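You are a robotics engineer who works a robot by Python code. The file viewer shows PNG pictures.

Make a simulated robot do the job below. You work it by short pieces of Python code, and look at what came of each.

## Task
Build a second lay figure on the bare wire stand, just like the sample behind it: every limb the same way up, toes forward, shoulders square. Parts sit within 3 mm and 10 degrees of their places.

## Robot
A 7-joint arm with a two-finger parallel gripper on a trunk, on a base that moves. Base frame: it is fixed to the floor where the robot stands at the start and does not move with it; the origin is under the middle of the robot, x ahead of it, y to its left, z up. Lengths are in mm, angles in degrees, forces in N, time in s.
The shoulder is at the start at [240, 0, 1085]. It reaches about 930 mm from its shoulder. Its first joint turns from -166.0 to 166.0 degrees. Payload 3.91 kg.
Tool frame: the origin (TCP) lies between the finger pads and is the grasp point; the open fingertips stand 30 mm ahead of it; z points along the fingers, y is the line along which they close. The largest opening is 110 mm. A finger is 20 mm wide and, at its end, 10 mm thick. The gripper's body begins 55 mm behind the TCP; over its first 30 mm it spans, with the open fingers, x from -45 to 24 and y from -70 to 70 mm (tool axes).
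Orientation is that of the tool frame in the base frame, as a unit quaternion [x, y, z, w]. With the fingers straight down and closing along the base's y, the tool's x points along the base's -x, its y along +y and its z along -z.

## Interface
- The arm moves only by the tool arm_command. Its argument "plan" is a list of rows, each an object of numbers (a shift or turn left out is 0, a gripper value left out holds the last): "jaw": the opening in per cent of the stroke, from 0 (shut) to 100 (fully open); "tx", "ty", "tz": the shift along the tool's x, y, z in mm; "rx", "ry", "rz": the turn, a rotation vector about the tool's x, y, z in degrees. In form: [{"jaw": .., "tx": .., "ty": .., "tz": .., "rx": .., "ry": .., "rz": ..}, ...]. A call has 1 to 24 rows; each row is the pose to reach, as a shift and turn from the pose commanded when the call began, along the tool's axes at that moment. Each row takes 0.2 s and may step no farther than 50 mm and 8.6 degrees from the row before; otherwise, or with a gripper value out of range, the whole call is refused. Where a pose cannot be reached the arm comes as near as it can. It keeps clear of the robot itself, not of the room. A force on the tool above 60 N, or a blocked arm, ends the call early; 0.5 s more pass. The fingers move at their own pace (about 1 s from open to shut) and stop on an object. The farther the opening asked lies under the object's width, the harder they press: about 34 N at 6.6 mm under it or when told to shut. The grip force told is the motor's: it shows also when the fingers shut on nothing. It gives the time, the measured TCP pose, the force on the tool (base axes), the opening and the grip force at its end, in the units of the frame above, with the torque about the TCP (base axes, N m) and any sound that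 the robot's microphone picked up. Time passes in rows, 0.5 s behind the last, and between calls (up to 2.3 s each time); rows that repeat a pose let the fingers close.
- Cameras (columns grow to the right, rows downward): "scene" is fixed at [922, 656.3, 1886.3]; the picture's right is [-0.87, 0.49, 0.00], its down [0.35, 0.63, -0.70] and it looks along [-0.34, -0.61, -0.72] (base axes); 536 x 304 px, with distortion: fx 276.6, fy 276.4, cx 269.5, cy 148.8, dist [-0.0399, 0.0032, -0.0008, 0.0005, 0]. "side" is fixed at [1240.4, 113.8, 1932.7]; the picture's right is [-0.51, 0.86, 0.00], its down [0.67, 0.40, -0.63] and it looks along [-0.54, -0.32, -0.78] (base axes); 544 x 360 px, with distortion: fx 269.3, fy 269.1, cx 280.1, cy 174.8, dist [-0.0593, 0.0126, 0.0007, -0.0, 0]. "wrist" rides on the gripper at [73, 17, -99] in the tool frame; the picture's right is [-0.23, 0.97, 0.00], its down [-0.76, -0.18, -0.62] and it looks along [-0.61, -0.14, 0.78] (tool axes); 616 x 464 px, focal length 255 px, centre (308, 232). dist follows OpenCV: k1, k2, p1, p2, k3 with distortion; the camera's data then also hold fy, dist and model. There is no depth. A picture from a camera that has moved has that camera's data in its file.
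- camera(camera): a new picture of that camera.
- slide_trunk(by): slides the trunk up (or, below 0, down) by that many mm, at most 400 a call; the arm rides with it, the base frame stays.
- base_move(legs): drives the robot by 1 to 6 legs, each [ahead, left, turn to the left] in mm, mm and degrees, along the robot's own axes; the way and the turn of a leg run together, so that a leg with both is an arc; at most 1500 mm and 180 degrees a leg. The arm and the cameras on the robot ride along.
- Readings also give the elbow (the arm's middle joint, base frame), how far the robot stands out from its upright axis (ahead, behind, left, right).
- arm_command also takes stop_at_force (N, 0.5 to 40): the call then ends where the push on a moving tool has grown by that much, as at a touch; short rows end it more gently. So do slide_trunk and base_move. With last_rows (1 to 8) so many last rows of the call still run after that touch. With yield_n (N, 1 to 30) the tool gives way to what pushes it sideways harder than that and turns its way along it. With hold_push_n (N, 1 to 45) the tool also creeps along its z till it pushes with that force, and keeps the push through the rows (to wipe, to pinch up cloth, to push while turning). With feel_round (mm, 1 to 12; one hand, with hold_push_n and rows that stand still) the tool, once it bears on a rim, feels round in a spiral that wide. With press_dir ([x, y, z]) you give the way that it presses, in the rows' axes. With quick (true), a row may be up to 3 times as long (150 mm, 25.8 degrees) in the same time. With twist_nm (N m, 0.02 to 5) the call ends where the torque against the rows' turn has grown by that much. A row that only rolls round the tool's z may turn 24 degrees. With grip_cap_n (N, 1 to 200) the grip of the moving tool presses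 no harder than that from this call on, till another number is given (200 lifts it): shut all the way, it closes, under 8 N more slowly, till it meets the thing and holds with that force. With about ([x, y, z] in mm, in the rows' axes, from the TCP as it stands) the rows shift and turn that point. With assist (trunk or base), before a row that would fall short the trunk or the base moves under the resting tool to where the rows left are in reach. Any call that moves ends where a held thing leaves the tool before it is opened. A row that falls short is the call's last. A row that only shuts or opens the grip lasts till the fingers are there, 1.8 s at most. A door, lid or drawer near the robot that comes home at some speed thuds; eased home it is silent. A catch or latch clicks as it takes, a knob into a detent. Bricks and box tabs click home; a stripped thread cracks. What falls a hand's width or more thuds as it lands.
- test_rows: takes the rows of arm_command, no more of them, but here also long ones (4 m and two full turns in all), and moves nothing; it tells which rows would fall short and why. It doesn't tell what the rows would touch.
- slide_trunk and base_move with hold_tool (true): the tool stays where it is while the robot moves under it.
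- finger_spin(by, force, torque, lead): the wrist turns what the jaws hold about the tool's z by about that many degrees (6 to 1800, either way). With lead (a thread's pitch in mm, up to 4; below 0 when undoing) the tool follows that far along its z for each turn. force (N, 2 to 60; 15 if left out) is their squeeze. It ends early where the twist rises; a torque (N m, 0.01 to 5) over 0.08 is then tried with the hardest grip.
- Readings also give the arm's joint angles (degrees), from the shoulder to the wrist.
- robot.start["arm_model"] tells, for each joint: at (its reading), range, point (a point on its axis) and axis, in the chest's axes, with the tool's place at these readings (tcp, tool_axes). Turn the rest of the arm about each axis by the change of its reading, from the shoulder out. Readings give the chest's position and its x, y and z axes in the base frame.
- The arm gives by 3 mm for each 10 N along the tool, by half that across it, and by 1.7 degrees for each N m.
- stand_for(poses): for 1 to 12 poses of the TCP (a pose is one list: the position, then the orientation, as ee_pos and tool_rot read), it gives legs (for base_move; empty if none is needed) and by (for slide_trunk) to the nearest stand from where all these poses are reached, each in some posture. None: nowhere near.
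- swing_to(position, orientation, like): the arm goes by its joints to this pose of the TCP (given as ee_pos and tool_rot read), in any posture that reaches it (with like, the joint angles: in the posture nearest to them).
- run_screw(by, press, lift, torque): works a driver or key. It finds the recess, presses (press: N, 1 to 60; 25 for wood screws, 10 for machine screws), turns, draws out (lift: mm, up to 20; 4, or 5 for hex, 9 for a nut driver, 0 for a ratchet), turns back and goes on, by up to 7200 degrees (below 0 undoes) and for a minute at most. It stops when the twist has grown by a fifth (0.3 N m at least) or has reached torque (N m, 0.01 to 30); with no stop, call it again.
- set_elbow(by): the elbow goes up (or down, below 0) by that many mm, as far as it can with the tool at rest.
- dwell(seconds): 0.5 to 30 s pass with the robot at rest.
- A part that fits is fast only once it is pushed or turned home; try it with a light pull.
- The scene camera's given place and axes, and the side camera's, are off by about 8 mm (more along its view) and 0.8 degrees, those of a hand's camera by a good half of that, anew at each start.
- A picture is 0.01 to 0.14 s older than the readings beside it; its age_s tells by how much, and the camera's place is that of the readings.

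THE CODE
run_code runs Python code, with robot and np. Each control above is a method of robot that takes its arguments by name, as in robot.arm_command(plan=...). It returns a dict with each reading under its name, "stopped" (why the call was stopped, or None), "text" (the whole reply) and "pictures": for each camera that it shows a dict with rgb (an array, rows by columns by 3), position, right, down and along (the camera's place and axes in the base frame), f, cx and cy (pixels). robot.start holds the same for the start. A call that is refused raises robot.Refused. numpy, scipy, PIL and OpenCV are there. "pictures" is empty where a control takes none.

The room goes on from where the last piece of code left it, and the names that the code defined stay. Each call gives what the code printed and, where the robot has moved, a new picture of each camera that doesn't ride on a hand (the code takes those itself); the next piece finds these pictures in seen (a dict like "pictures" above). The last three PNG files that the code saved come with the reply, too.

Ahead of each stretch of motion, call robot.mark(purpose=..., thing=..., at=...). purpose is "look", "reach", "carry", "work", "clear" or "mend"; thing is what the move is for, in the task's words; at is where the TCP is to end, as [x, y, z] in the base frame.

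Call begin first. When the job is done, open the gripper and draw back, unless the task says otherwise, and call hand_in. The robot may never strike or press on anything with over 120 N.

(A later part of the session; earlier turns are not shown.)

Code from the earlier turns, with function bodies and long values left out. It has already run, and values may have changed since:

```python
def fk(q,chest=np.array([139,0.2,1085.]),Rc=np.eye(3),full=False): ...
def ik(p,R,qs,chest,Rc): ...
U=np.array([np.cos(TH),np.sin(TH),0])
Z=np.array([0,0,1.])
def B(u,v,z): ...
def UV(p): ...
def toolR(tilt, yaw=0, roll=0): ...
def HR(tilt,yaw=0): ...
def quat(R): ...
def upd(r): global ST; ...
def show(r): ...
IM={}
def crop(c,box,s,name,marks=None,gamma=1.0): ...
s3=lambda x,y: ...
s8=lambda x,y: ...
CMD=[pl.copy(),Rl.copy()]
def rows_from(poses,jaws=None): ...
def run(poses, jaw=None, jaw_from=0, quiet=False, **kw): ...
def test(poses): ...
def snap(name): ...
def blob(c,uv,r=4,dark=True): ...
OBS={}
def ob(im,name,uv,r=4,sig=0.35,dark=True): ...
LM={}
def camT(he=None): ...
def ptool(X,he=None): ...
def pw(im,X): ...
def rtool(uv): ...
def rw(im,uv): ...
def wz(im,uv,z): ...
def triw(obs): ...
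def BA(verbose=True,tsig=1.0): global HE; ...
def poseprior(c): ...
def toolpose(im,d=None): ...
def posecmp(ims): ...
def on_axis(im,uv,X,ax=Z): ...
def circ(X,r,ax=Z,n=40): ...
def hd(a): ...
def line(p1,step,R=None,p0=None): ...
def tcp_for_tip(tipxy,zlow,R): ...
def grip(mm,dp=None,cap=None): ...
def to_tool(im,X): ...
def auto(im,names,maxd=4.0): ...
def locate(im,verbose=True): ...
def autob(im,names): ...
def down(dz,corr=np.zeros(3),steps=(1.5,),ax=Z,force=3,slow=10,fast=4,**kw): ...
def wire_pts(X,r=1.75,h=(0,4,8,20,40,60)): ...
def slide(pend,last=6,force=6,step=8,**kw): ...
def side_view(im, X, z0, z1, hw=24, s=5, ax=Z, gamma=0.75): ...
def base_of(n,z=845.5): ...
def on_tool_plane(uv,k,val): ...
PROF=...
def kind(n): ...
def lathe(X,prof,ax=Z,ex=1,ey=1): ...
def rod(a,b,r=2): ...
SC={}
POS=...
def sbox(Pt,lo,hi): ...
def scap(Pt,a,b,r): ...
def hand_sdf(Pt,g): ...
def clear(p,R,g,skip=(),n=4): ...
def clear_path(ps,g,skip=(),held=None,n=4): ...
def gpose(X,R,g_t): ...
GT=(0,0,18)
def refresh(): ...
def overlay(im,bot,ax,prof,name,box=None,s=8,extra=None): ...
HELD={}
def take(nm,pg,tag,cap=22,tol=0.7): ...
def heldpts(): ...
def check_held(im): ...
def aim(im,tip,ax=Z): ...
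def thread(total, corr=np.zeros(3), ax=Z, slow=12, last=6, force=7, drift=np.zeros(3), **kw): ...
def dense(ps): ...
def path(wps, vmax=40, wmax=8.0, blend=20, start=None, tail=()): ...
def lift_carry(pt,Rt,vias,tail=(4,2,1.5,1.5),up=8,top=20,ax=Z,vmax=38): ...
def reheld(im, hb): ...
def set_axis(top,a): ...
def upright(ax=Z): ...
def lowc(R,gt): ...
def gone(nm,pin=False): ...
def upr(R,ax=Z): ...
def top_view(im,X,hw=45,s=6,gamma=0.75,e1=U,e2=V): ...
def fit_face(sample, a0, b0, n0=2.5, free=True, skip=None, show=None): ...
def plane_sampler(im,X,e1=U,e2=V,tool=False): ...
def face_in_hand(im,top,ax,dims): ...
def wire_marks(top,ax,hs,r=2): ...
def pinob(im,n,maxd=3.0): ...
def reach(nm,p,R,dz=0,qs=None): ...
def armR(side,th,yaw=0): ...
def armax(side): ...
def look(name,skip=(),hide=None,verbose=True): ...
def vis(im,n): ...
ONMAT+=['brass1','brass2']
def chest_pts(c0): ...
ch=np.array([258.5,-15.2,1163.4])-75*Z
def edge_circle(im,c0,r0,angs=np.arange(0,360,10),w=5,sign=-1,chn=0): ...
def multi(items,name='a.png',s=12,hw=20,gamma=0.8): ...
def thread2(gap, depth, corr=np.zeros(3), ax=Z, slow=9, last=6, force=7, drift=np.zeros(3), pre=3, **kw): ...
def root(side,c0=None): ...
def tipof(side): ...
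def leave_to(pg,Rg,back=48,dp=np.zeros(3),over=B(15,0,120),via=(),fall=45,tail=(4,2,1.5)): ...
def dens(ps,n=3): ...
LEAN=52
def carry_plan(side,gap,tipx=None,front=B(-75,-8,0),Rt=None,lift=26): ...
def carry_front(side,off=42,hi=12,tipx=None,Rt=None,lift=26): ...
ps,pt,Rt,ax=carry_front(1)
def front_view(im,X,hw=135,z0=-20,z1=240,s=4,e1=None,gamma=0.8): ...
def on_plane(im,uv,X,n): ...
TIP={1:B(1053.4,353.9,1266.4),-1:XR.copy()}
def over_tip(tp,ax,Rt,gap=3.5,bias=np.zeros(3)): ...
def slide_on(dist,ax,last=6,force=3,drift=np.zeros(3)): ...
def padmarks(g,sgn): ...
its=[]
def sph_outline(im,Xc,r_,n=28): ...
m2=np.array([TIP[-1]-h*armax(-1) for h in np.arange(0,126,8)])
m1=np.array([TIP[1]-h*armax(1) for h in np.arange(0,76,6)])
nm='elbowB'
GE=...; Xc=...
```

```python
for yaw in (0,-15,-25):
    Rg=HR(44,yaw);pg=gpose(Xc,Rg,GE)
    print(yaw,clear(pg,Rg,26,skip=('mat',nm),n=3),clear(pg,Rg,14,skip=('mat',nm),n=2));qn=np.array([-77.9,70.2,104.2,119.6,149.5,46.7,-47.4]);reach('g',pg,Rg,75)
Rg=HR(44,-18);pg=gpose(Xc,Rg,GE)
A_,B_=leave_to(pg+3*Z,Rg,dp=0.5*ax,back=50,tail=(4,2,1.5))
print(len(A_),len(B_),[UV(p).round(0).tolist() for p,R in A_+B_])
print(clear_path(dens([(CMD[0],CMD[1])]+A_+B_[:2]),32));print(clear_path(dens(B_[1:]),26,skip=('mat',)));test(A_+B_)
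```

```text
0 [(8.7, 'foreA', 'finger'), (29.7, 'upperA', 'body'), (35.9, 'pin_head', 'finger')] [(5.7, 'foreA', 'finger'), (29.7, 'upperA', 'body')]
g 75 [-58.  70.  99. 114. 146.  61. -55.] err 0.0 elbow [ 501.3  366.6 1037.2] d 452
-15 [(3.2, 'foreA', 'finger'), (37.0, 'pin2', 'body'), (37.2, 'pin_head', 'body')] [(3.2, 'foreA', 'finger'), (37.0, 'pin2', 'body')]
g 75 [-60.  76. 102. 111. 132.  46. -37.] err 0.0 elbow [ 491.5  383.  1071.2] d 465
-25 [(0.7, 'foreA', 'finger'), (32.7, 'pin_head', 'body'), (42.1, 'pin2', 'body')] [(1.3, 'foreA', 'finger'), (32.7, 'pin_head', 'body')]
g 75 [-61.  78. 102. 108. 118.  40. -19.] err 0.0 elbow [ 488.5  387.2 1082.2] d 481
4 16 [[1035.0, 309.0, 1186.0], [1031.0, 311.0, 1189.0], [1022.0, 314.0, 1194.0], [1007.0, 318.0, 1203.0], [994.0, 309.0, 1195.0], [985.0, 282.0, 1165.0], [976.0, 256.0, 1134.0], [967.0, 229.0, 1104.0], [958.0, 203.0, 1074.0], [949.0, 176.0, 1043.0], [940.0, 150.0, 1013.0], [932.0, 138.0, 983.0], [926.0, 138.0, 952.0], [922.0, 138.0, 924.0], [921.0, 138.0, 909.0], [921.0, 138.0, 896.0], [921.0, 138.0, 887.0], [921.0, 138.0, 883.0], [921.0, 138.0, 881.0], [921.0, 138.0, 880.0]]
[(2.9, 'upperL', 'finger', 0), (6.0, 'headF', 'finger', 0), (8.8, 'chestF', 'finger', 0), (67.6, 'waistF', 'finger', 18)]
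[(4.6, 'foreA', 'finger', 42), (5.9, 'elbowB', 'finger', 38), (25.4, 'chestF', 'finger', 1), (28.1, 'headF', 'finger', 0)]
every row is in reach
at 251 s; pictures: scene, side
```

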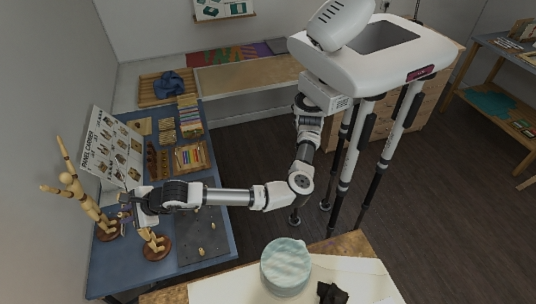

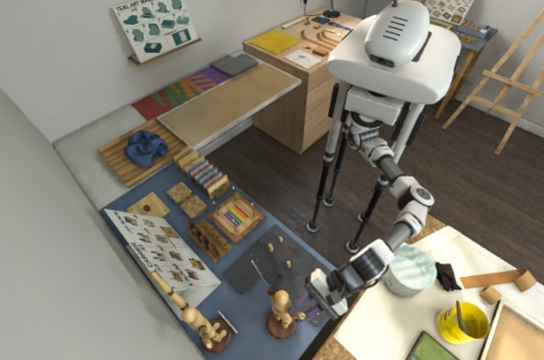

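```python
Rg=HR(44,2);pg=gpose(Xc,Rg,GE)
A_,B_=leave_to(pg+1.5*Z+B(-0.4,-0.2,0),Rg,dp=0.5*ax,back=50,tail=(4,2,1.5))
print(clear_path(dens(B_[1:]),26,skip=('mat',)))
robot.mark(purpose='clear',thing='left upper arm',at=A_[-1][0].round(0).tolist())
grip(31,dp=0.5*ax)
r=run(A_,quiet=True)
robot.mark(purpose='reach',thing='left elbow ball',at=pg.round(0).tolist())
r=run(B_,jaw=26,jaw_from=2)
p,R=look('eB2');print('true-goal',UV(p-pg),'ball in tool',(Xc-p)@R,'low',p[2]+lowc(R,np.zeros(3)))
crop(IM['eB2'],(240,160,370,260),9,'a.png',marks=np.vstack([sph_outline('eB2',Xc,7.8),padmarks(IM['eB2']['gw'],-1),pw('eB2',LM[nm])]),gamma=0.6)
```

```text
[(5.7, 'elbowB', 'finger', 36), (10.7, 'foreA', 'finger', 42), (24.1, 'chestF', 'finger', 1), (27.0, 'headF', 'finger', 0)]
t 252.4 stop None uvz [1040.5  308.1 1182.4] F [1.1 0.  0.2] M [-0.01, 0.0, -0.01] grip 31.4 0.0 q [-53.   92.   71.4  72.5  79.8  53.1 -18.1] elbow [ 536.5  372.5 1184.3] chest [259.5, -15.2, 1160.5]
    ["joints allow a turn about the tool's z of: [190.0, -160.0]"]
t 257.1 stop None uvz [920.9 133.8 877.6] F [ 0.5 -0.4 -1.1] M [0.0, 0.0, 0.03] grip 26.4 0.1 q [-54.3  83.8 106.3 114.4 144.3  55.4 -69.8] elbow [ 527.7  373.7 1105.1] chest [259.9, -15.1, 1158.2]
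    ["joints allow a turn about the tool's z of: [300.0, -160.0]"]
   meas-cmd [ 1.2  0.7 -0.8] [-0.12, 0.15, 0.22]
eB2 true-cmd [0.41, 0.3, -0.48] rot [-0.17, 0.16, 0.19] {'elbowB': 0.1, 'upperA': 0.0, 'pin_tB': 0.3, 'pinP1': 0.5, 'pinP2': 0.4}
true-goal [0.  0.1 1. ] ball in tool [-7.9  0.1 28. ] low 849.4026750812491
at 257 s; pictures: scene, side, a.png
```

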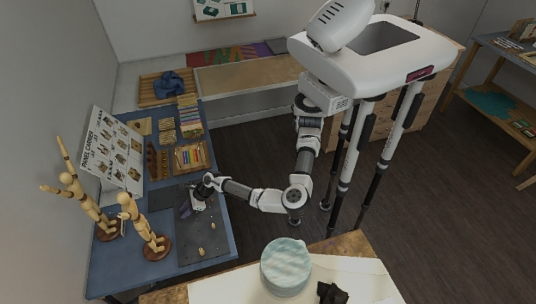

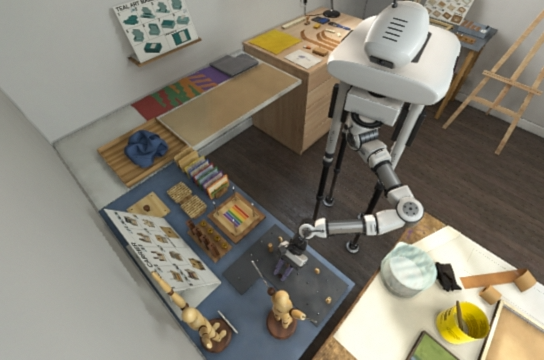

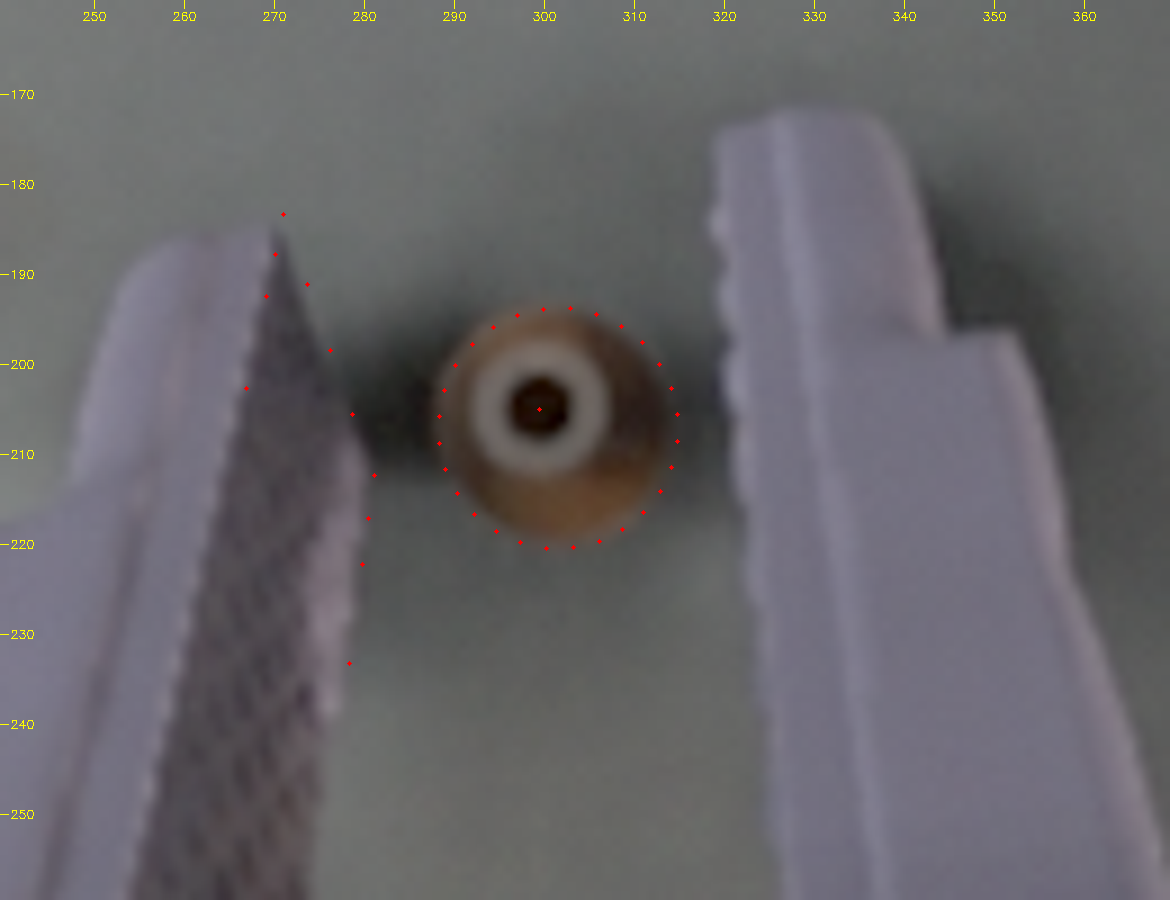

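```python
grip(0,dp=-1.7*Z,cap=18)
ONMAT.remove(nm)
p,R=look('eB3');print('ball in tool',(Xc-p)@R,'low',p[2]+lowc(R,np.zeros(3)))
top0=(Xc+6.4*Z-p)@R
b=blob(IM['eB3'],ptool(top0),5.5);print(b-ptool(top0))
crop(IM['eB3'],(260,170,350,240),13,'a.png',marks=np.vstack([sph_outline('eB3',Xc,7.8),padmarks(IM['eB3']['gw'],-1),ptool(top0),b]),gamma=0.6)
```

```text
t 258.4 stop None uvz [920.6 134.9 876.3] F [0.9 1.6 3.4] M [0.06, -0.09, 0.02] grip 14.3 16.7 q [-54.3  83.5 106.5 114.5 145.   55.6 -70. ] elbow [ 527.1  372.7 1105.4] chest [259.7, -15.0, 1158.2]
    ["joints allow a turn about the tool's z of: [300.0, -160.0]"]
eB3 true-cmd [0.39, 1.3, -0.54] rot [-0.04, -0.1, 0.21] {'pin_tB': 0.2, 'pinP1': 0.5, 'pinP2': 0.4}
ball in tool [-6.8  1.1 26.7] low 847.6990874475243
[-2.1  1.8]
at 258 s; pictures: scene, side, a.png
```

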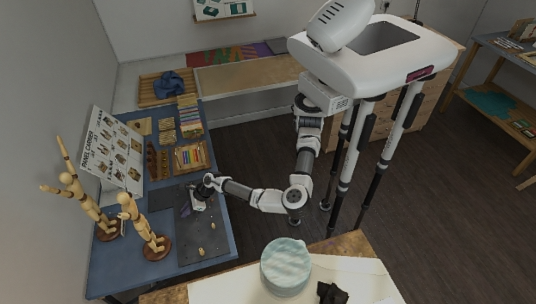

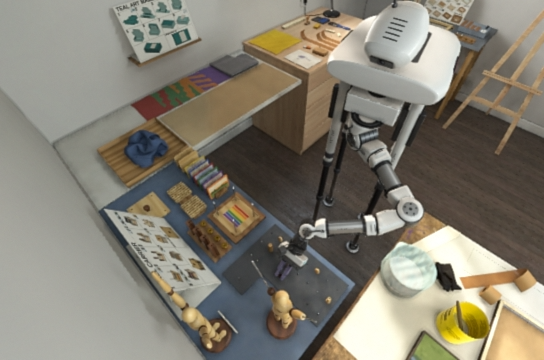

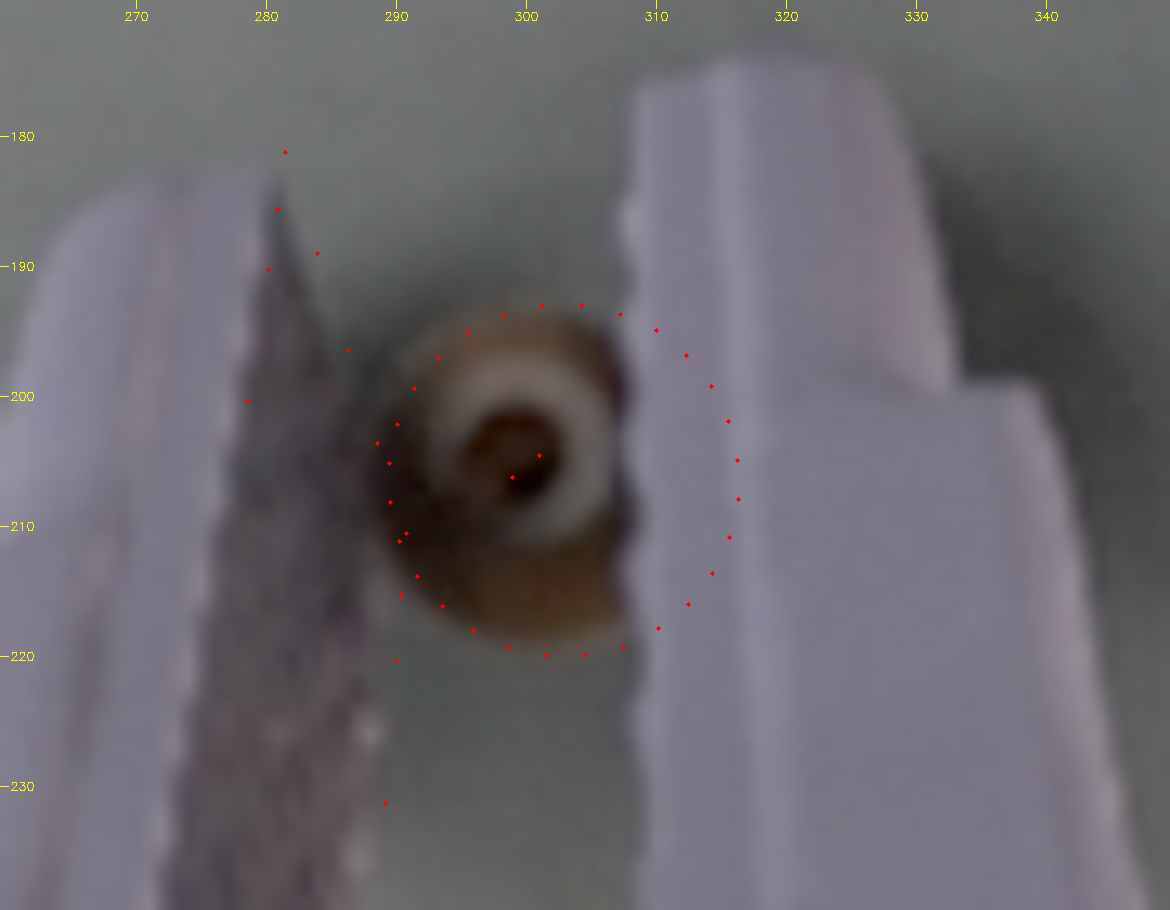

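```python
axt=R.T@Z;cen=np.array([-6.8,-0.1,26.8])
HELD.clear();HELD.update(nm=nm,ax=axt,top=cen+6.4*axt,bot=cen-6.4*axt,H=12.8,uv=np.array([299.4,204.3]),r=5.5)
print(ptool(HELD['top']))
gone(nm)
def carry_tip(side,Rt,gap=3.5,hi=11,front=B(-60,-10,0),lift=26,up=8,g=15,bias=B(0.7,0.3,-0.3)):
    ax=armax(side);tp=TIP[side]
    pt=tp+gap*ax-Rt@HELD['bot']-bias;p1=CMD[0].copy();R1=CMD[1].copy()
    ps=line(p1+up*Z,4)+path([(p1+lift*Z,R1,16),(p1+B(0,0,85),R1,34),(pt+front+(hi-4)*ax,Rt),(pt+hi*ax,Rt,24),(pt,Rt,7)],start=(p1+up*Z,R1),vmax=42,blend=25,tail=(2,1.5,1.5))
    print(len(ps),clear_path(dens(ps),g,held=heldpts(),skip=('pin_'+HELD['nm'],'mat'),n=4));test(ps)
    print([UV(p+R@HELD['bot']-tp).round(0).tolist() for p,R in ps[-9:]])
    return ps,pt,ax
Rt=upr(armR(1,44,12),armax(1))
ps,pt,ax=carry_tip(1,Rt)
qn=np.array([-37.,109,69,33,74,77,-11]);reach('hi',pt+11*ax,Rt,75)
```

```text
[298.9 204.9]
23 [(4.2, 'chestF', 'held', 66), (8.9, 'foreA', 'finger', 0), (28.0, 'upperA', 'body', 0), (41.0, 'pin2', 'body', 0)]
every row is in reach
[[-66.0, -26.0, -23.0], [-55.0, -7.0, 5.0], [-38.0, -1.0, 11.0], [-17.0, 3.0, 12.0], [-1.0, 5.0, 11.0], [-1.0, 4.0, 8.0], [-1.0, 3.0, 6.0], [-1.0, 2.0, 5.0], [-1.0, 1.0, 3.0]]
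hi 75 [-37. 109.  69.  32.  74.  78. -11.] err 0.0 elbow [ 598.   294.9 1292.4] d 712
at 258 s; pictures: scene, side
```

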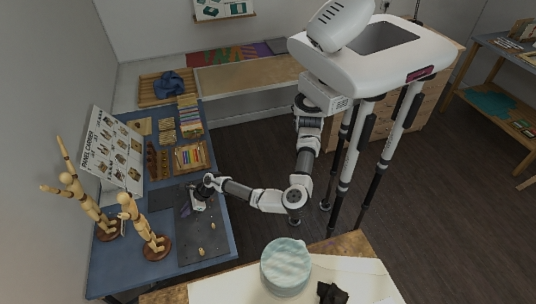

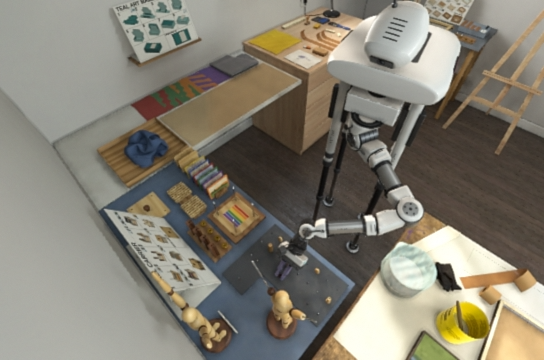

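```python
robot.mark(purpose='carry',thing='left elbow ball onto its wire',at=(root(1)+54*ax-Rt@HELD['bot']).round(0).tolist())
r=run(ps)
def look_up(im,names=('sEr','sEl','sW'),rad=9):
    snap(im)
    for n in names:
        uv=pw(im,LM[n])
        if 8<uv[0]<608 and 8<uv[1]<260 and vis(im,n): ob(im,n,uv,rad,0.5)
    if any(k[0]==im for k in OBS): locate(im)
look_up('eB4')
crop(IM['eB4'],(0,0,616,330),2,'b.png',gamma=0.8,marks=pw('eB4',np.array([LM[n] for n in ('tipR','sEr','sEl','sW','brass1','brass2')])))
m=np.array([TIP[1]-h*armax(1) for h in np.arange(0,126,10)])
multi([('eB4',pw('eB4',LM['tipR']),pw('eB4',LM['tipR'])),('eB4',(302,210),np.vstack([pw('eB4',m),ptool(HELD['top'])]))],s=13,gamma=0.6)
```

```text
t 263.4 stop None uvz [1041.3  369.1 1297.5] F [-0.2 -1.   0.3] M [0.0, 0.0, -0.03] grip 14.3 17.1 q [-38.  108.7  70.6  34.4  72.8  76.3 -11.9] elbow [ 594.5  299.4 1284.6] chest [260.3, -15.4, 1157.3]
    ["joints allow a turn about the tool's z of: [180.0, -160.0]"]
   meas-cmd [ 2.   2.2 -0.5] [-0.03, 0.03, 0.17]
eB4 true-cmd [1.88, 1.46, -0.64] rot [-0.0, -0.0, 0.1] {'sEr': 0.5, 'sEl': 0.4, 'sW': 0.5}
at 263 s; pictures: scene, side, b.png, a.png
```

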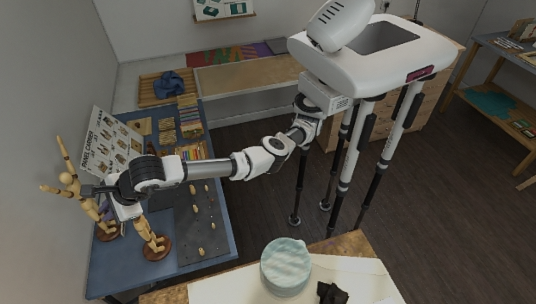

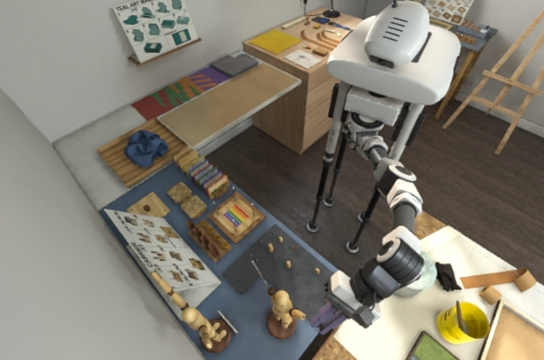

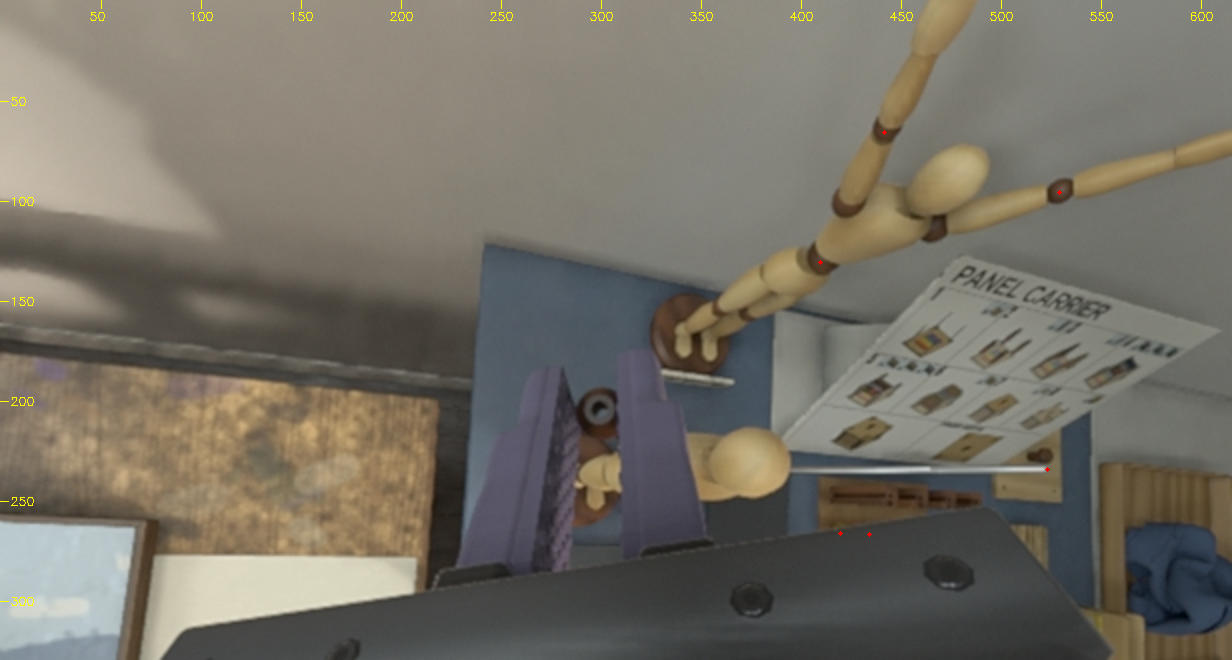

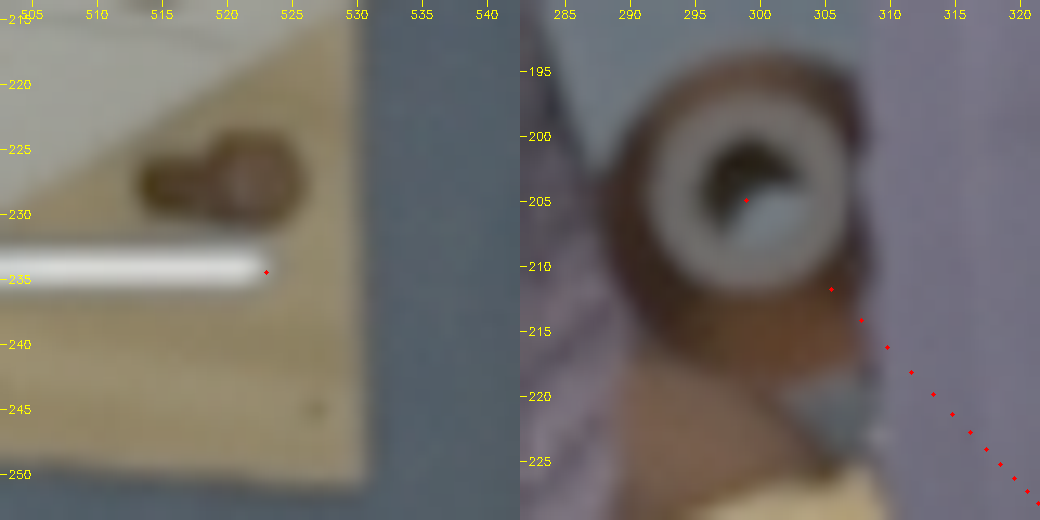

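```python
ob('eB4','tipR',(523.4,234.1),0,0.4);p,R=locate('eB4')
d_=rtool((299.3,204.3));o,d=d_;top=o+d*((HELD['top']-o)@HELD['ax'])/(d@HELD['ax']);print(top-HELD['top'])
HELD['bot']=HELD['bot']+0.7*(top-HELD['top']);HELD['top']=top
lat,al=aim('eB4',TIP[1],ax)
```

```text
eB4 true-cmd [1.68, 1.61, -0.75] rot [-0.01, -0.05, 0.09] {'sEr': 0.4, 'sEl': 0.5, 'sW': 0.6, 'tipR': 0.2}
[0.2 0.3 0.2]
tip - bottom: lateral [-1.26, -1.09, 0.58] along -3.7 axis [-0.1, 46.9, 88.3]
at 263 s; pictures: none, as the robot has not moved
```

```python
r=thread2(3.7,71.2,corr=0.78*lat,ax=ax,force=2.5,drift=-0.5*lat,pre=3.7,slow=10.5,last=4.5)
snap('eB5')
crop(IM['eB5'],(0,0,616,330),2,'b.png',gamma=0.7,marks=pw('eB5',np.array([TIP[1],LM['tipR']])))
crop(IM['eB5'],(240,140,360,260),9,'a.png',gamma=0.6)
```

```text
t 268.1 stop None uvz [1040.   332.2 1231.6] F [0.3 0.2 0.9] M [0.0, -0.05, 0.0] grip 14.3 16.8 q [-46.5 102.5  73.   57.2  75.7  67.2 -23.4] elbow [ 564.8  342.3 1244.3] chest [260.1, -15.4, 1157.4]
    ["joints allow a turn about the tool's z of: [190.0, -150.0]"]
   meas-cmd [ 1.1  0.7 -0.4] [0.05, -0.02, -0.04]
bottom at [1052.6  319.6 1203.9]
at 268 s; pictures: scene, side, b.png, a.png
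```

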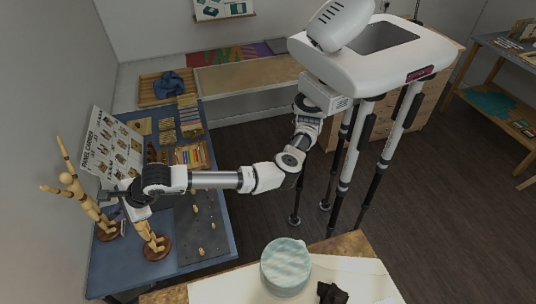

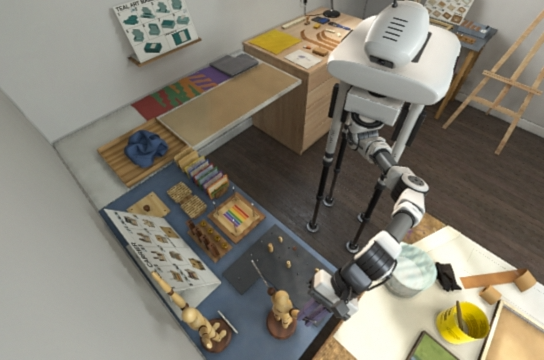

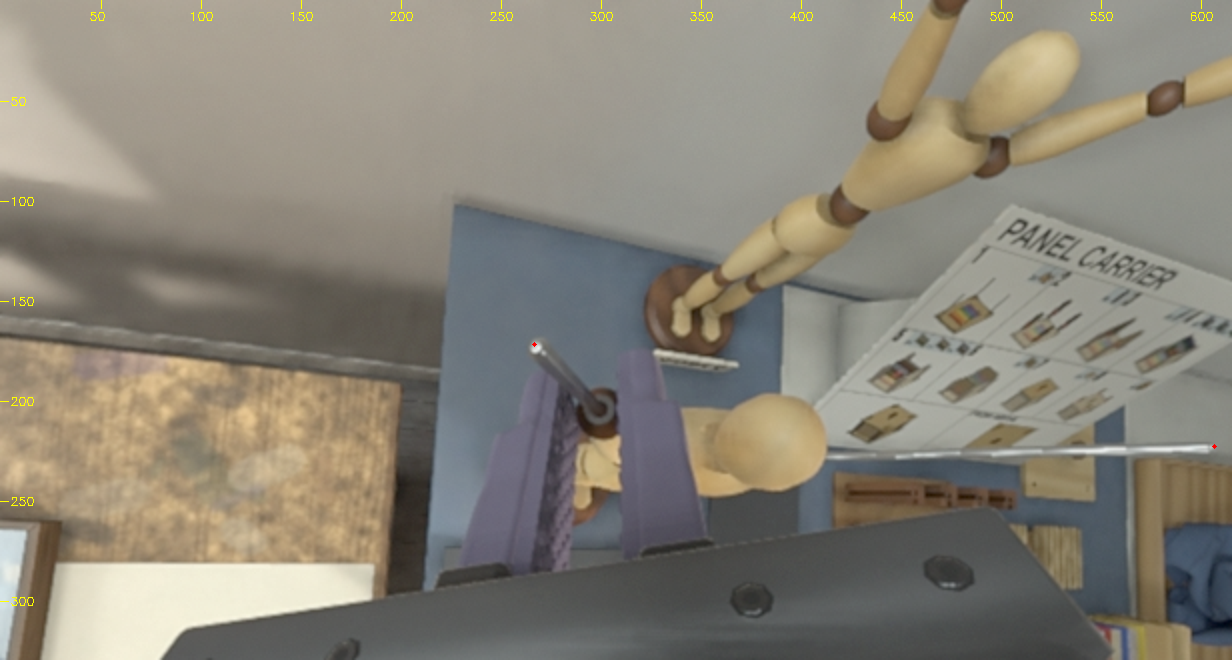

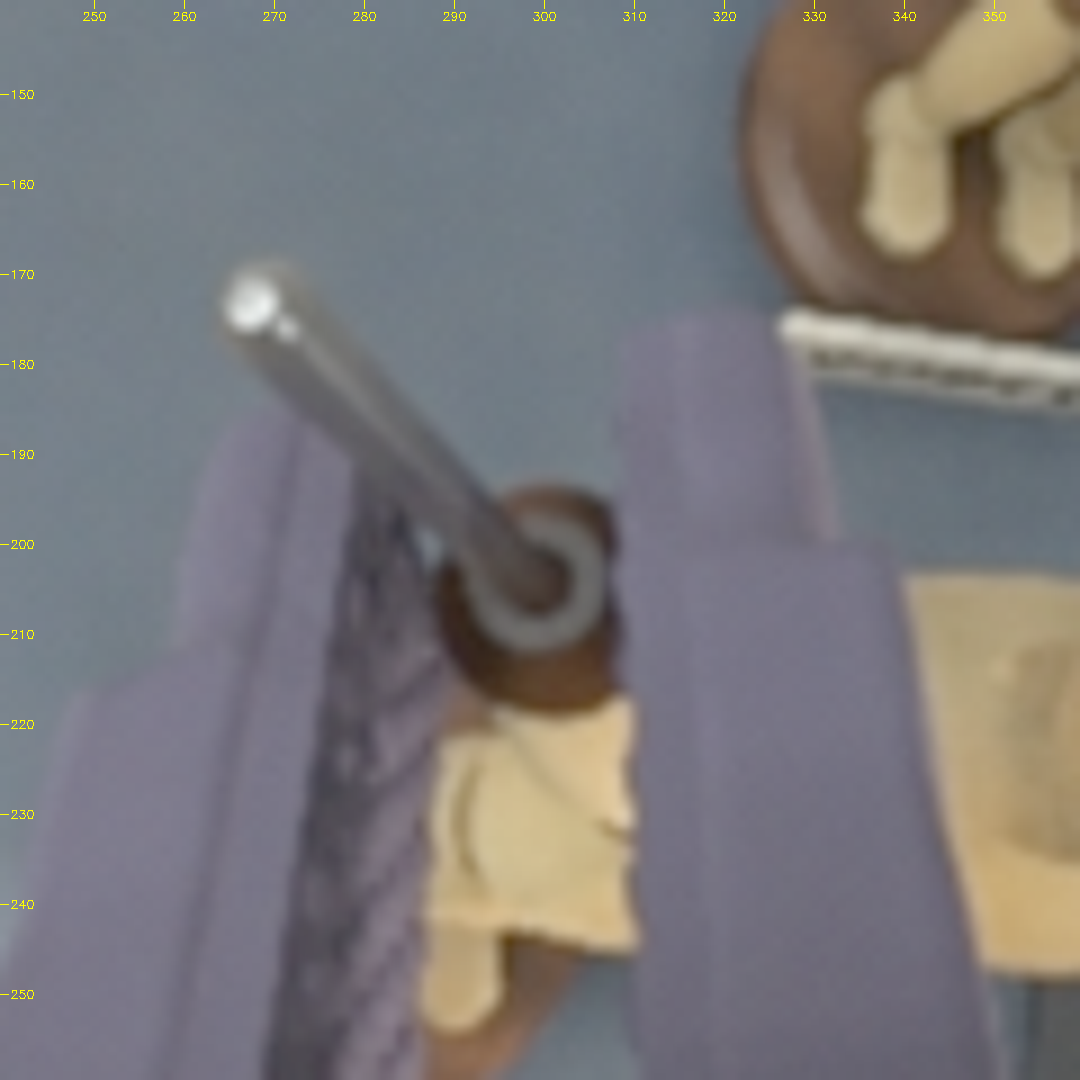

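```python
SC['elbowL']=lathe(root(1)+54*armax(1),PROF['elbow'],armax(1))
nm='foreB'
def links(q,chest=None):
    pts=fk(q,ch+75*Z,np.eye(3),True)[2];return UV(np.array(pts))
for yaw in (0,15,25):
    Rg=HR(LEAN,yaw);pg=gpose(POS[nm]+19.3*Z,Rg,GT)
    qn=np.array([-77.9,70.2,104.2,119.6,149.5,46.7,-47.4]);q=reach(str(yaw),pg,Rg,75);L=links(q)
    seg=L[3]+np.linspace(0,1,20)[:,None]*(L[5]-L[3])
    dd=np.hypot(np.maximum(0,np.linalg.norm(seg[:,:2]-[593,487],axis=1)-105),np.maximum(0,seg[:,2]-940))
    print('   wrist',L[5].round(0),'bowl dist',dd.min().round(0),clear(pg,Rg,32,skip=('mat',nm),n=2))
for im in ('sB2','tB2','uB2'): print(im,UV(toolpose(im)[0]),np.degrees(np.arccos(-toolpose(im)[1][2,2])))
print(UV(wz('uB2',(128,100),846)),UV(wz('uB2',(113,100),860)),UV(wz('uB2',(113,100),846)))
```

```text
0 75 [-81.  79. 107. 110. 136.  32. -38.] err 0.0 elbow [ 364.5  414.3 1083.9] d 473
   wrist [ 707.  331. 1002.] bowl dist 89.0 [(20.8, 'pin6', 'finger'), (29.4, 'pin5', 'body')]
15 75 [-81.  68. 101. 114. 153.  51. -52.] err 0.0 elbow [ 368.7  394.9 1023.7] d 453
   wrist [ 713.  286. 1002.] bowl dist 88.0 [(16.4, 'pin6', 'finger'), (20.1, 'handB', 'body')]
25 75 [-78.  64. 100. 115. 161.  62. -61.] err 0.0 elbow [ 384.8  384.2 1002.8] d 448
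   wrist [ 723.  257. 1002.] bowl dist 90.0 [(15.7, 'pin6', 'finger'), (19.5, 'pin4', 'body')]
sB2 [934.8 331.7 907.5] 25.0219176485138
tB2 [940.1 273.7 913.3] 25.056628399547332
uB2 [869.  232.  876.7] 51.98378629338664
[1003.   357.5  846. ] [990.7 356.  860. ] [1006.9  371.1  846. ]
at 268 s; pictures: none, as the robot has not moved
```

```python
X,e=triw([('uB2',(112,28)),('eB4',(218,200)),('eB5',(199,191)),('uB4',(219,233))]);print('corner',UV(X),e)
X2,e=triw([('uB2',(91,182)),('eB4',(208,279)),('eB5',(187,282))]);print('paper',UV(X2),e)
for uv in ((100,150),(95,250),(88,320)): print(UV(wz('uB2',uv,X[2])))
Rg=HR(LEAN,8);pg=gpose(POS[nm]+19.3*Z,Rg,GT)
cs=np.array([[x,y,z] for x in(-24,24) for y in(-68,68) for z in(-55,-100)]+[[-45,y,z] for y in(-20,20) for z in(-55,-100)])
print(UV(cs@Rg.T+pg).round(0))
```

```text
corner [1131.5  406.5  817.3] [1.43, 1.59, 1.41, 2.81]
paper [957.8 415.8 820.1] [1.49, 0.57, 1.51]
[988.9 413.  817.3]
[895.8 412.  817.3]
[841.  414.5 817.3]
[[802. 389. 891.]
 [766. 384. 919.]
 [820. 254. 891.]
 [785. 249. 919.]
 [831. 393. 929.]
 [796. 388. 956.]
 [850. 258. 929.]
 [815. 253. 956.]
 [795. 339. 874.]
 [760. 334. 902.]
 [801. 300. 874.]
 [766. 295. 902.]]
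at 268 s; pictures: none, as the robot has not moved
```

```python
A_,B_=leave_to(pg+B(-0.4,-0.3,0.3),Rg,dp=0*ax,back=45)
print(clear_path(dens([(CMD[0],CMD[1])]+A_+B_[:2]),25));print(clear_path(dens(B_[1:]),32,skip=('mat',)));test(A_+B_)
robot.mark(purpose='clear',thing='left elbow ball',at=A_[-1][0].round(0).tolist())
grip(25)
r=run(A_,quiet=True)
robot.mark(purpose='reach',thing='left forearm',at=pg.round(0).tolist())
r=run(B_,jaw=32,jaw_from=2)
assert not r['stopped']
take(nm,pg,'oB')
crop(IM['oB2'],(0,0,616,330),2,'b.png',gamma=0.8)
```

```text
[(4.2, 'elbowL', 'finger', 0), (4.3, 'upperL', 'finger', 0), (8.8, 'chestF', 'finger', 0), (36.4, 'headF', 'finger', 0)]
[(7.0, 'foreB', 'finger', 33), (18.0, 'pin6', 'finger', 42), (23.7, 'handB', 'body', 42), (30.3, 'pin5', 'body', 42)]
every row is in reach
t 268.8 stop None uvz [1039.8  332.2 1231.5] F [-0.1 -0.4  0.4] M [0.0, -0.01, 0.0] grip 25.4 0.0 q [-46.5 102.4  73.   57.2  75.7  67.2 -23.5] elbow [ 561.6  345.4 1248.5] chest [260.1, -15.4, 1157.3]
    ['mean force: [0.14, -0.03, 0.71]', "joints allow a turn about the tool's z of: [190.0, -150.0]"]
t 273.5 stop None uvz [870.3 329.9 876.3] F [ 0.1  0.  -0.5] M [-0.03, 0.02, -0.01] grip 32.4 0.0 q [-81.4  74.6 104.1 112.3 145.9  41.2 -48.2] elbow [ 370.   406.9 1056.5] chest [259.3, -17.2, 1159.8]
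    ["joints allow a turn about the tool's z of: [260.0, -180.0]"]
   meas-cmd [2.1 0.8 0.1] [-0.04, 0.15, -0.06]
oB2 true-cmd [0.61, -0.23, -0.08] rot [-0.06, 0.09, -0.06] {'foreB': 0.1, 'pin_sB': 0.2, 'pin_tB': 0.1}
err [-0.1  0.4 -0.2] across -0.4
t 274.9 stop None uvz [870.4 329.9 876.1] F [0.  0.2 0.1] M [0.01, 0.02, 0.02] grip 15.9 20.0 q [-81.4  74.6 104.1 112.3 145.9  41.2 -48.2] elbow [ 370.   406.9 1056.5] chest [259.4, -17.2, 1159.8]
    ['mean force: [0.17, 0.04, -0.13]', "joints allow a turn about the tool's z of: [260.0, -180.0]"]
oB3 true-cmd [0.71, -0.17, -0.7] rot [-0.05, 0.12, -0.04] {'pin_sB': 0.6, 'pin_tB': 0.2}
top before [19.4, -0.34, 2.64] after [19.66, 0.55, 2.97] bottom [-14.17, 0.51, 29.51]
at 275 s; pictures: scene, side, a.png, b.png
```

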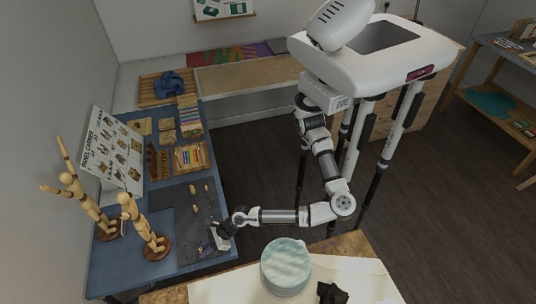

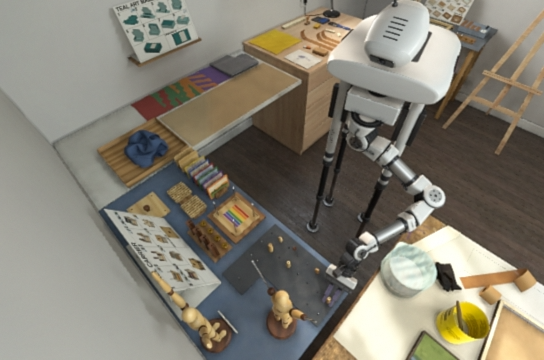

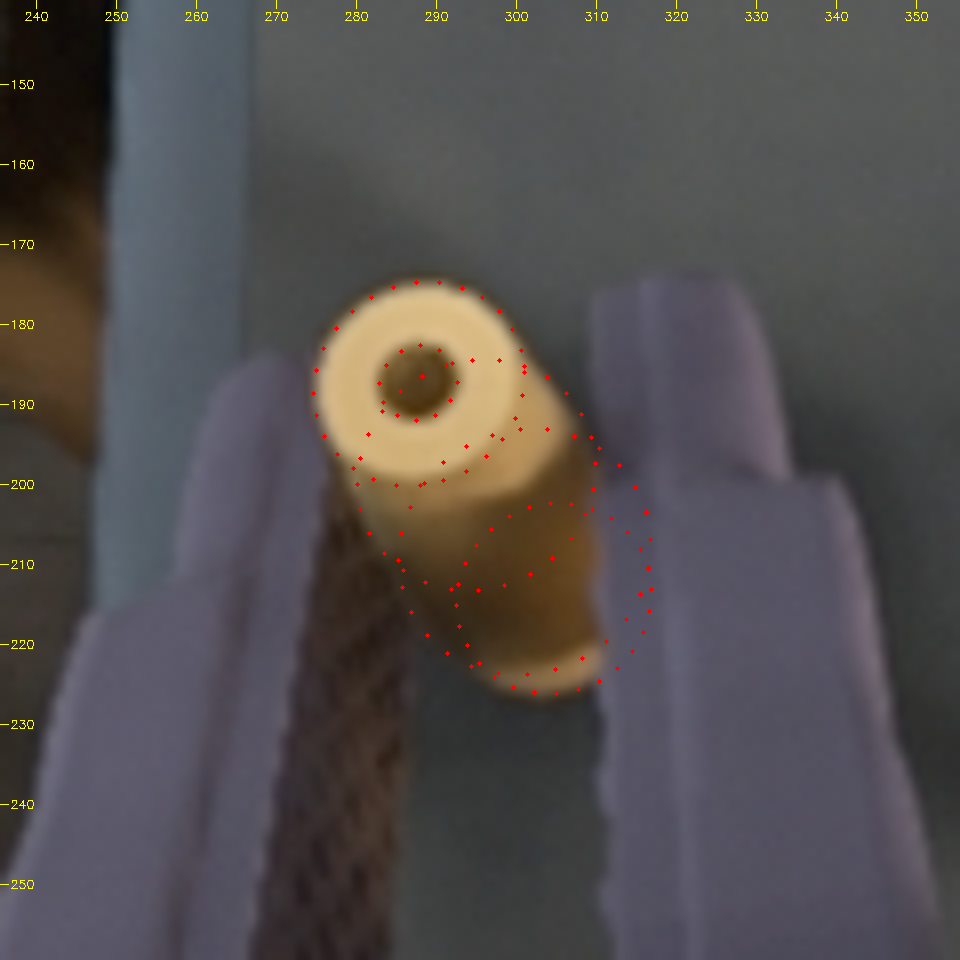

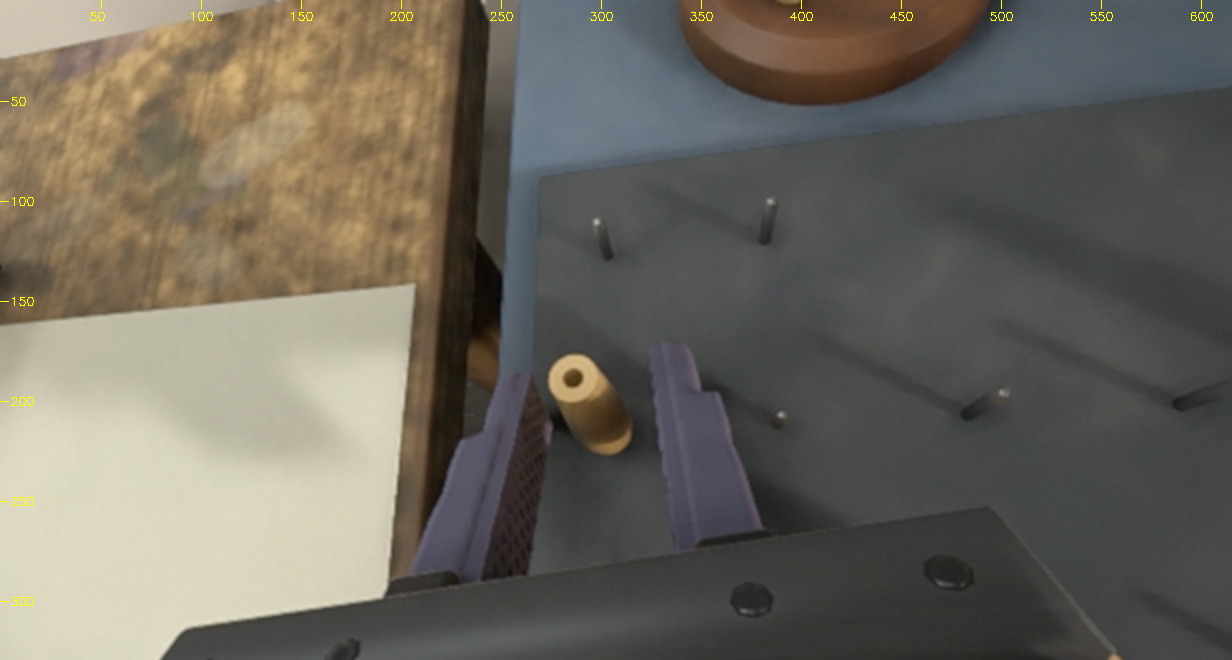

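```python
top,a=reheld('oB3',12);set_axis(top,a);gone(nm,True)
Rt=upr(armR(1,LEAN,0),armax(1))
ps,pt,ax=carry_tip(1,Rt,g=16,bias=B(1.0,0.8,-0.5),front=B(-60,-5,0))
robot.mark(purpose='carry',thing='left forearm onto its wire',at=(root(1)+67*ax-Rt@HELD['bot']).round(0).tolist())
r=run(ps)
look_up('oB4');top,a=reheld('oB4',12)
crop(IM['oB4'],(0,0,616,330),2,'b.png',gamma=0.8,marks=pw('oB4',np.array([LM[n] for n in ('tipR','sEr','sEl','sW','brass1','brass2')])))
m=np.array([TIP[1]-h*armax(1) for h in np.arange(0,126,10)])
multi([('oB4',pw('oB4',LM['tipR']),pw('oB4',LM['tipR'])),('oB4',(304,222),np.vstack([pw('oB4',m),ptool(HELD['top'])]))],s=13,gamma=0.6)
```

```text
held bore moved px [-0.0, 0.0]
top [19.66, 0.55, 2.97] lean deg [0.46, 1.18, 0.61]
21 [(5.1, 'chestF', 'held', 60), (26.5, 'handB', 'body', 0), (26.6, 'pin6', 'finger', 0), (32.9, 'pin5', 'body', 0)]
every row is in reach
[[-75.0, -4.0, -36.0], [-60.0, -1.0, 1.0], [-41.0, 1.0, 11.0], [-18.0, 4.0, 12.0], [-2.0, 5.0, 11.0], [-1.0, 3.0, 8.0], [-1.0, 2.0, 6.0], [-1.0, 2.0, 5.0], [-1.0, 1.0, 4.0]]
t 279.6 stop None uvz [1039.4  370.8 1296.7] F [-0.1  0.9 -0.6] M [0.03, 0.02, 0.03] grip 15.9 19.9 q [-47.7 102.4  67.7  50.1  67.4  63.3  -5.5] elbow [ 559.5  346.6 1252. ] chest [258.1, -14.6, 1165.1]
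    ["joints allow a turn about the tool's z of: [180.0, -170.0]"]
   meas-cmd [1.2 2.2 1.1] [0.28, 0.03, -0.05]
oB4 true-cmd [0.45, 1.7, -0.47] rot [0.32, 0.0, 0.01] {'sEr': 0.5, 'sEl': 0.2, 'sW': 0.3}
held bore moved px [-0.1, -0.07]
top [19.69, 0.51, 3.0] lean deg [0.5, 1.1, 0.67]
at 280 s; pictures: scene, side, b.png, a.png
```

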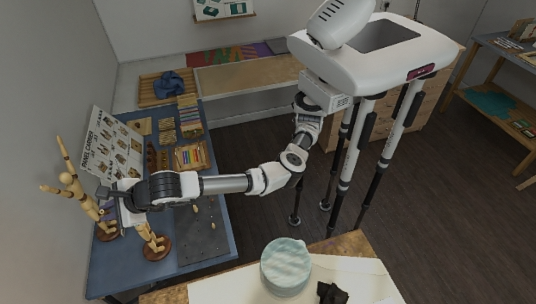

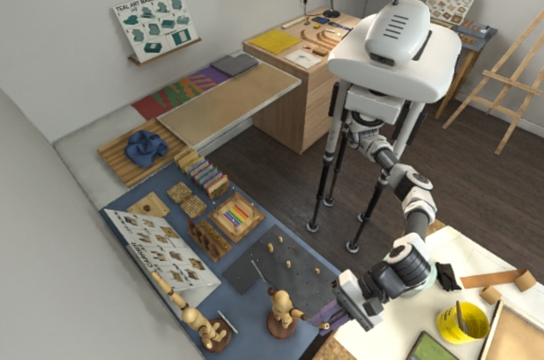

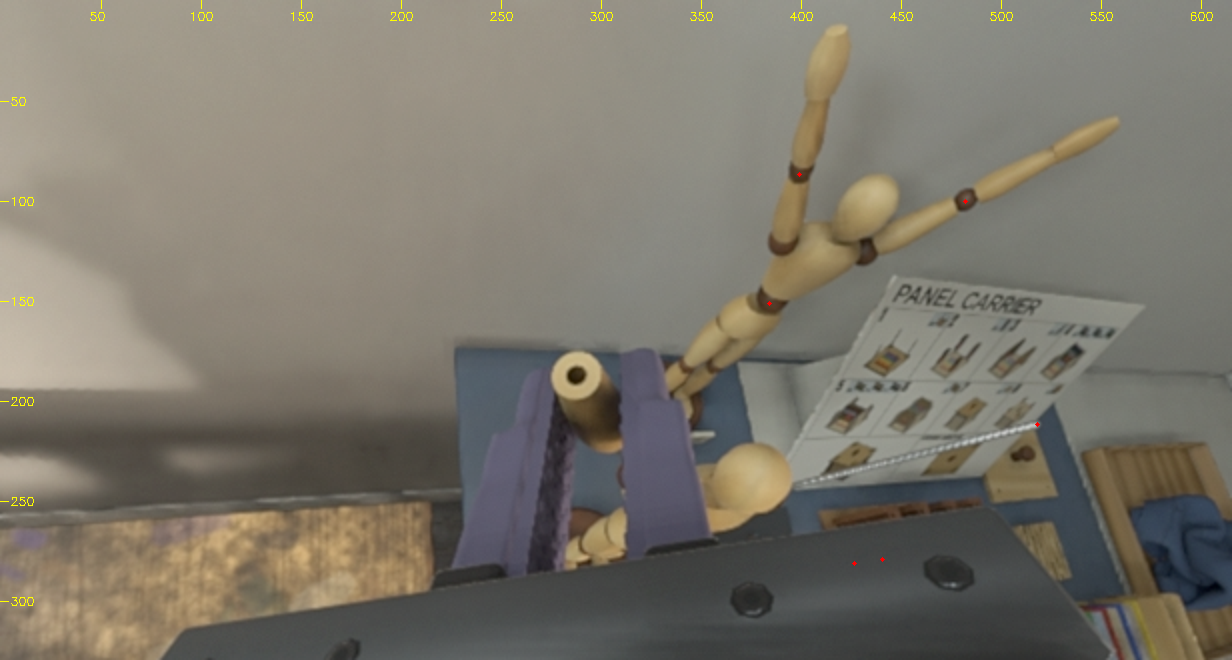

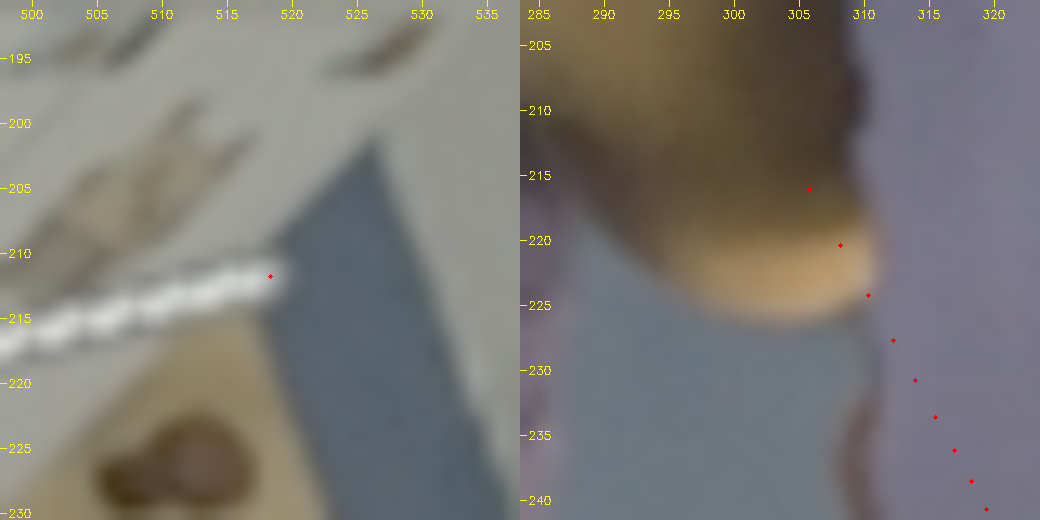

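```python
set_axis(top,a)
ob('oB4','tipR',(519.2,211.7),0,0.4);p,R=locate('oB4')
lat,al=aim('oB4',TIP[1],ax)
assert np.linalg.norm(lat)<2.2 and -6<al<-2
r=thread2(-al,58.6,corr=0.75*lat,ax=ax,force=2.5,drift=-0.5*lat,pre=-al,slow=10.5,last=4.5)
look_up('oB5',rad=10)
crop(IM['oB5'],(0,0,616,330),2,'b.png',gamma=0.7,marks=pw('oB5',np.array([TIP[1],LM['tipR']])))
crop(IM['oB5'],(240,140,360,260),9,'a.png',gamma=0.6,marks=pw('oB5',TIP[1]))
```

```text
oB4 true-cmd [0.64, 1.77, -1.05] rot [0.3, -0.05, -0.01] {'sEr': 0.3, 'sEl': 0.2, 'sW': 0.4, 'tipR': 0.2}
tip - bottom: lateral [0.39, -1.1, 0.58] along -3.5 axis [0.2, 46.6, 88.5]
t 281.2 stop stopped in row 6: the force on the tool changed by as much as was asked; the commanded pose now lies on the row's line, as far along as the tool got uvz [1038.7  366.5 1292. ] F [0.2 0.4 0. ] M [-0.02, -0.04, 0.01] grip 15.9 20.1 q [-48.1 102.   68.   51.5  67.7  62.5  -6.3] elbow [ 556.9  349.2 1252.2] chest [258.0, -14.6, 1165.1]
    ["joints allow a turn about the tool's z of: [180.0, -170.0]", "stopped in row 6: the force on the tool changed by as much as was asked; the commanded pose now lies on the row's line, as far along as the tool got"]
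   meas-cmd [0. 0. 0.] [-0.0, -0.0, -0.0]
on the wire by 0.8
bottom at [1052.7  351.9 1266.7]
oB5 true-cmd [0.75, 0.66, -0.48] rot [0.27, -0.08, -0.01] {'sEr': 0.3, 'sEl': 0.2, 'sW': 0.7}
at 281 s; pictures: scene, side, b.png, a.png
```

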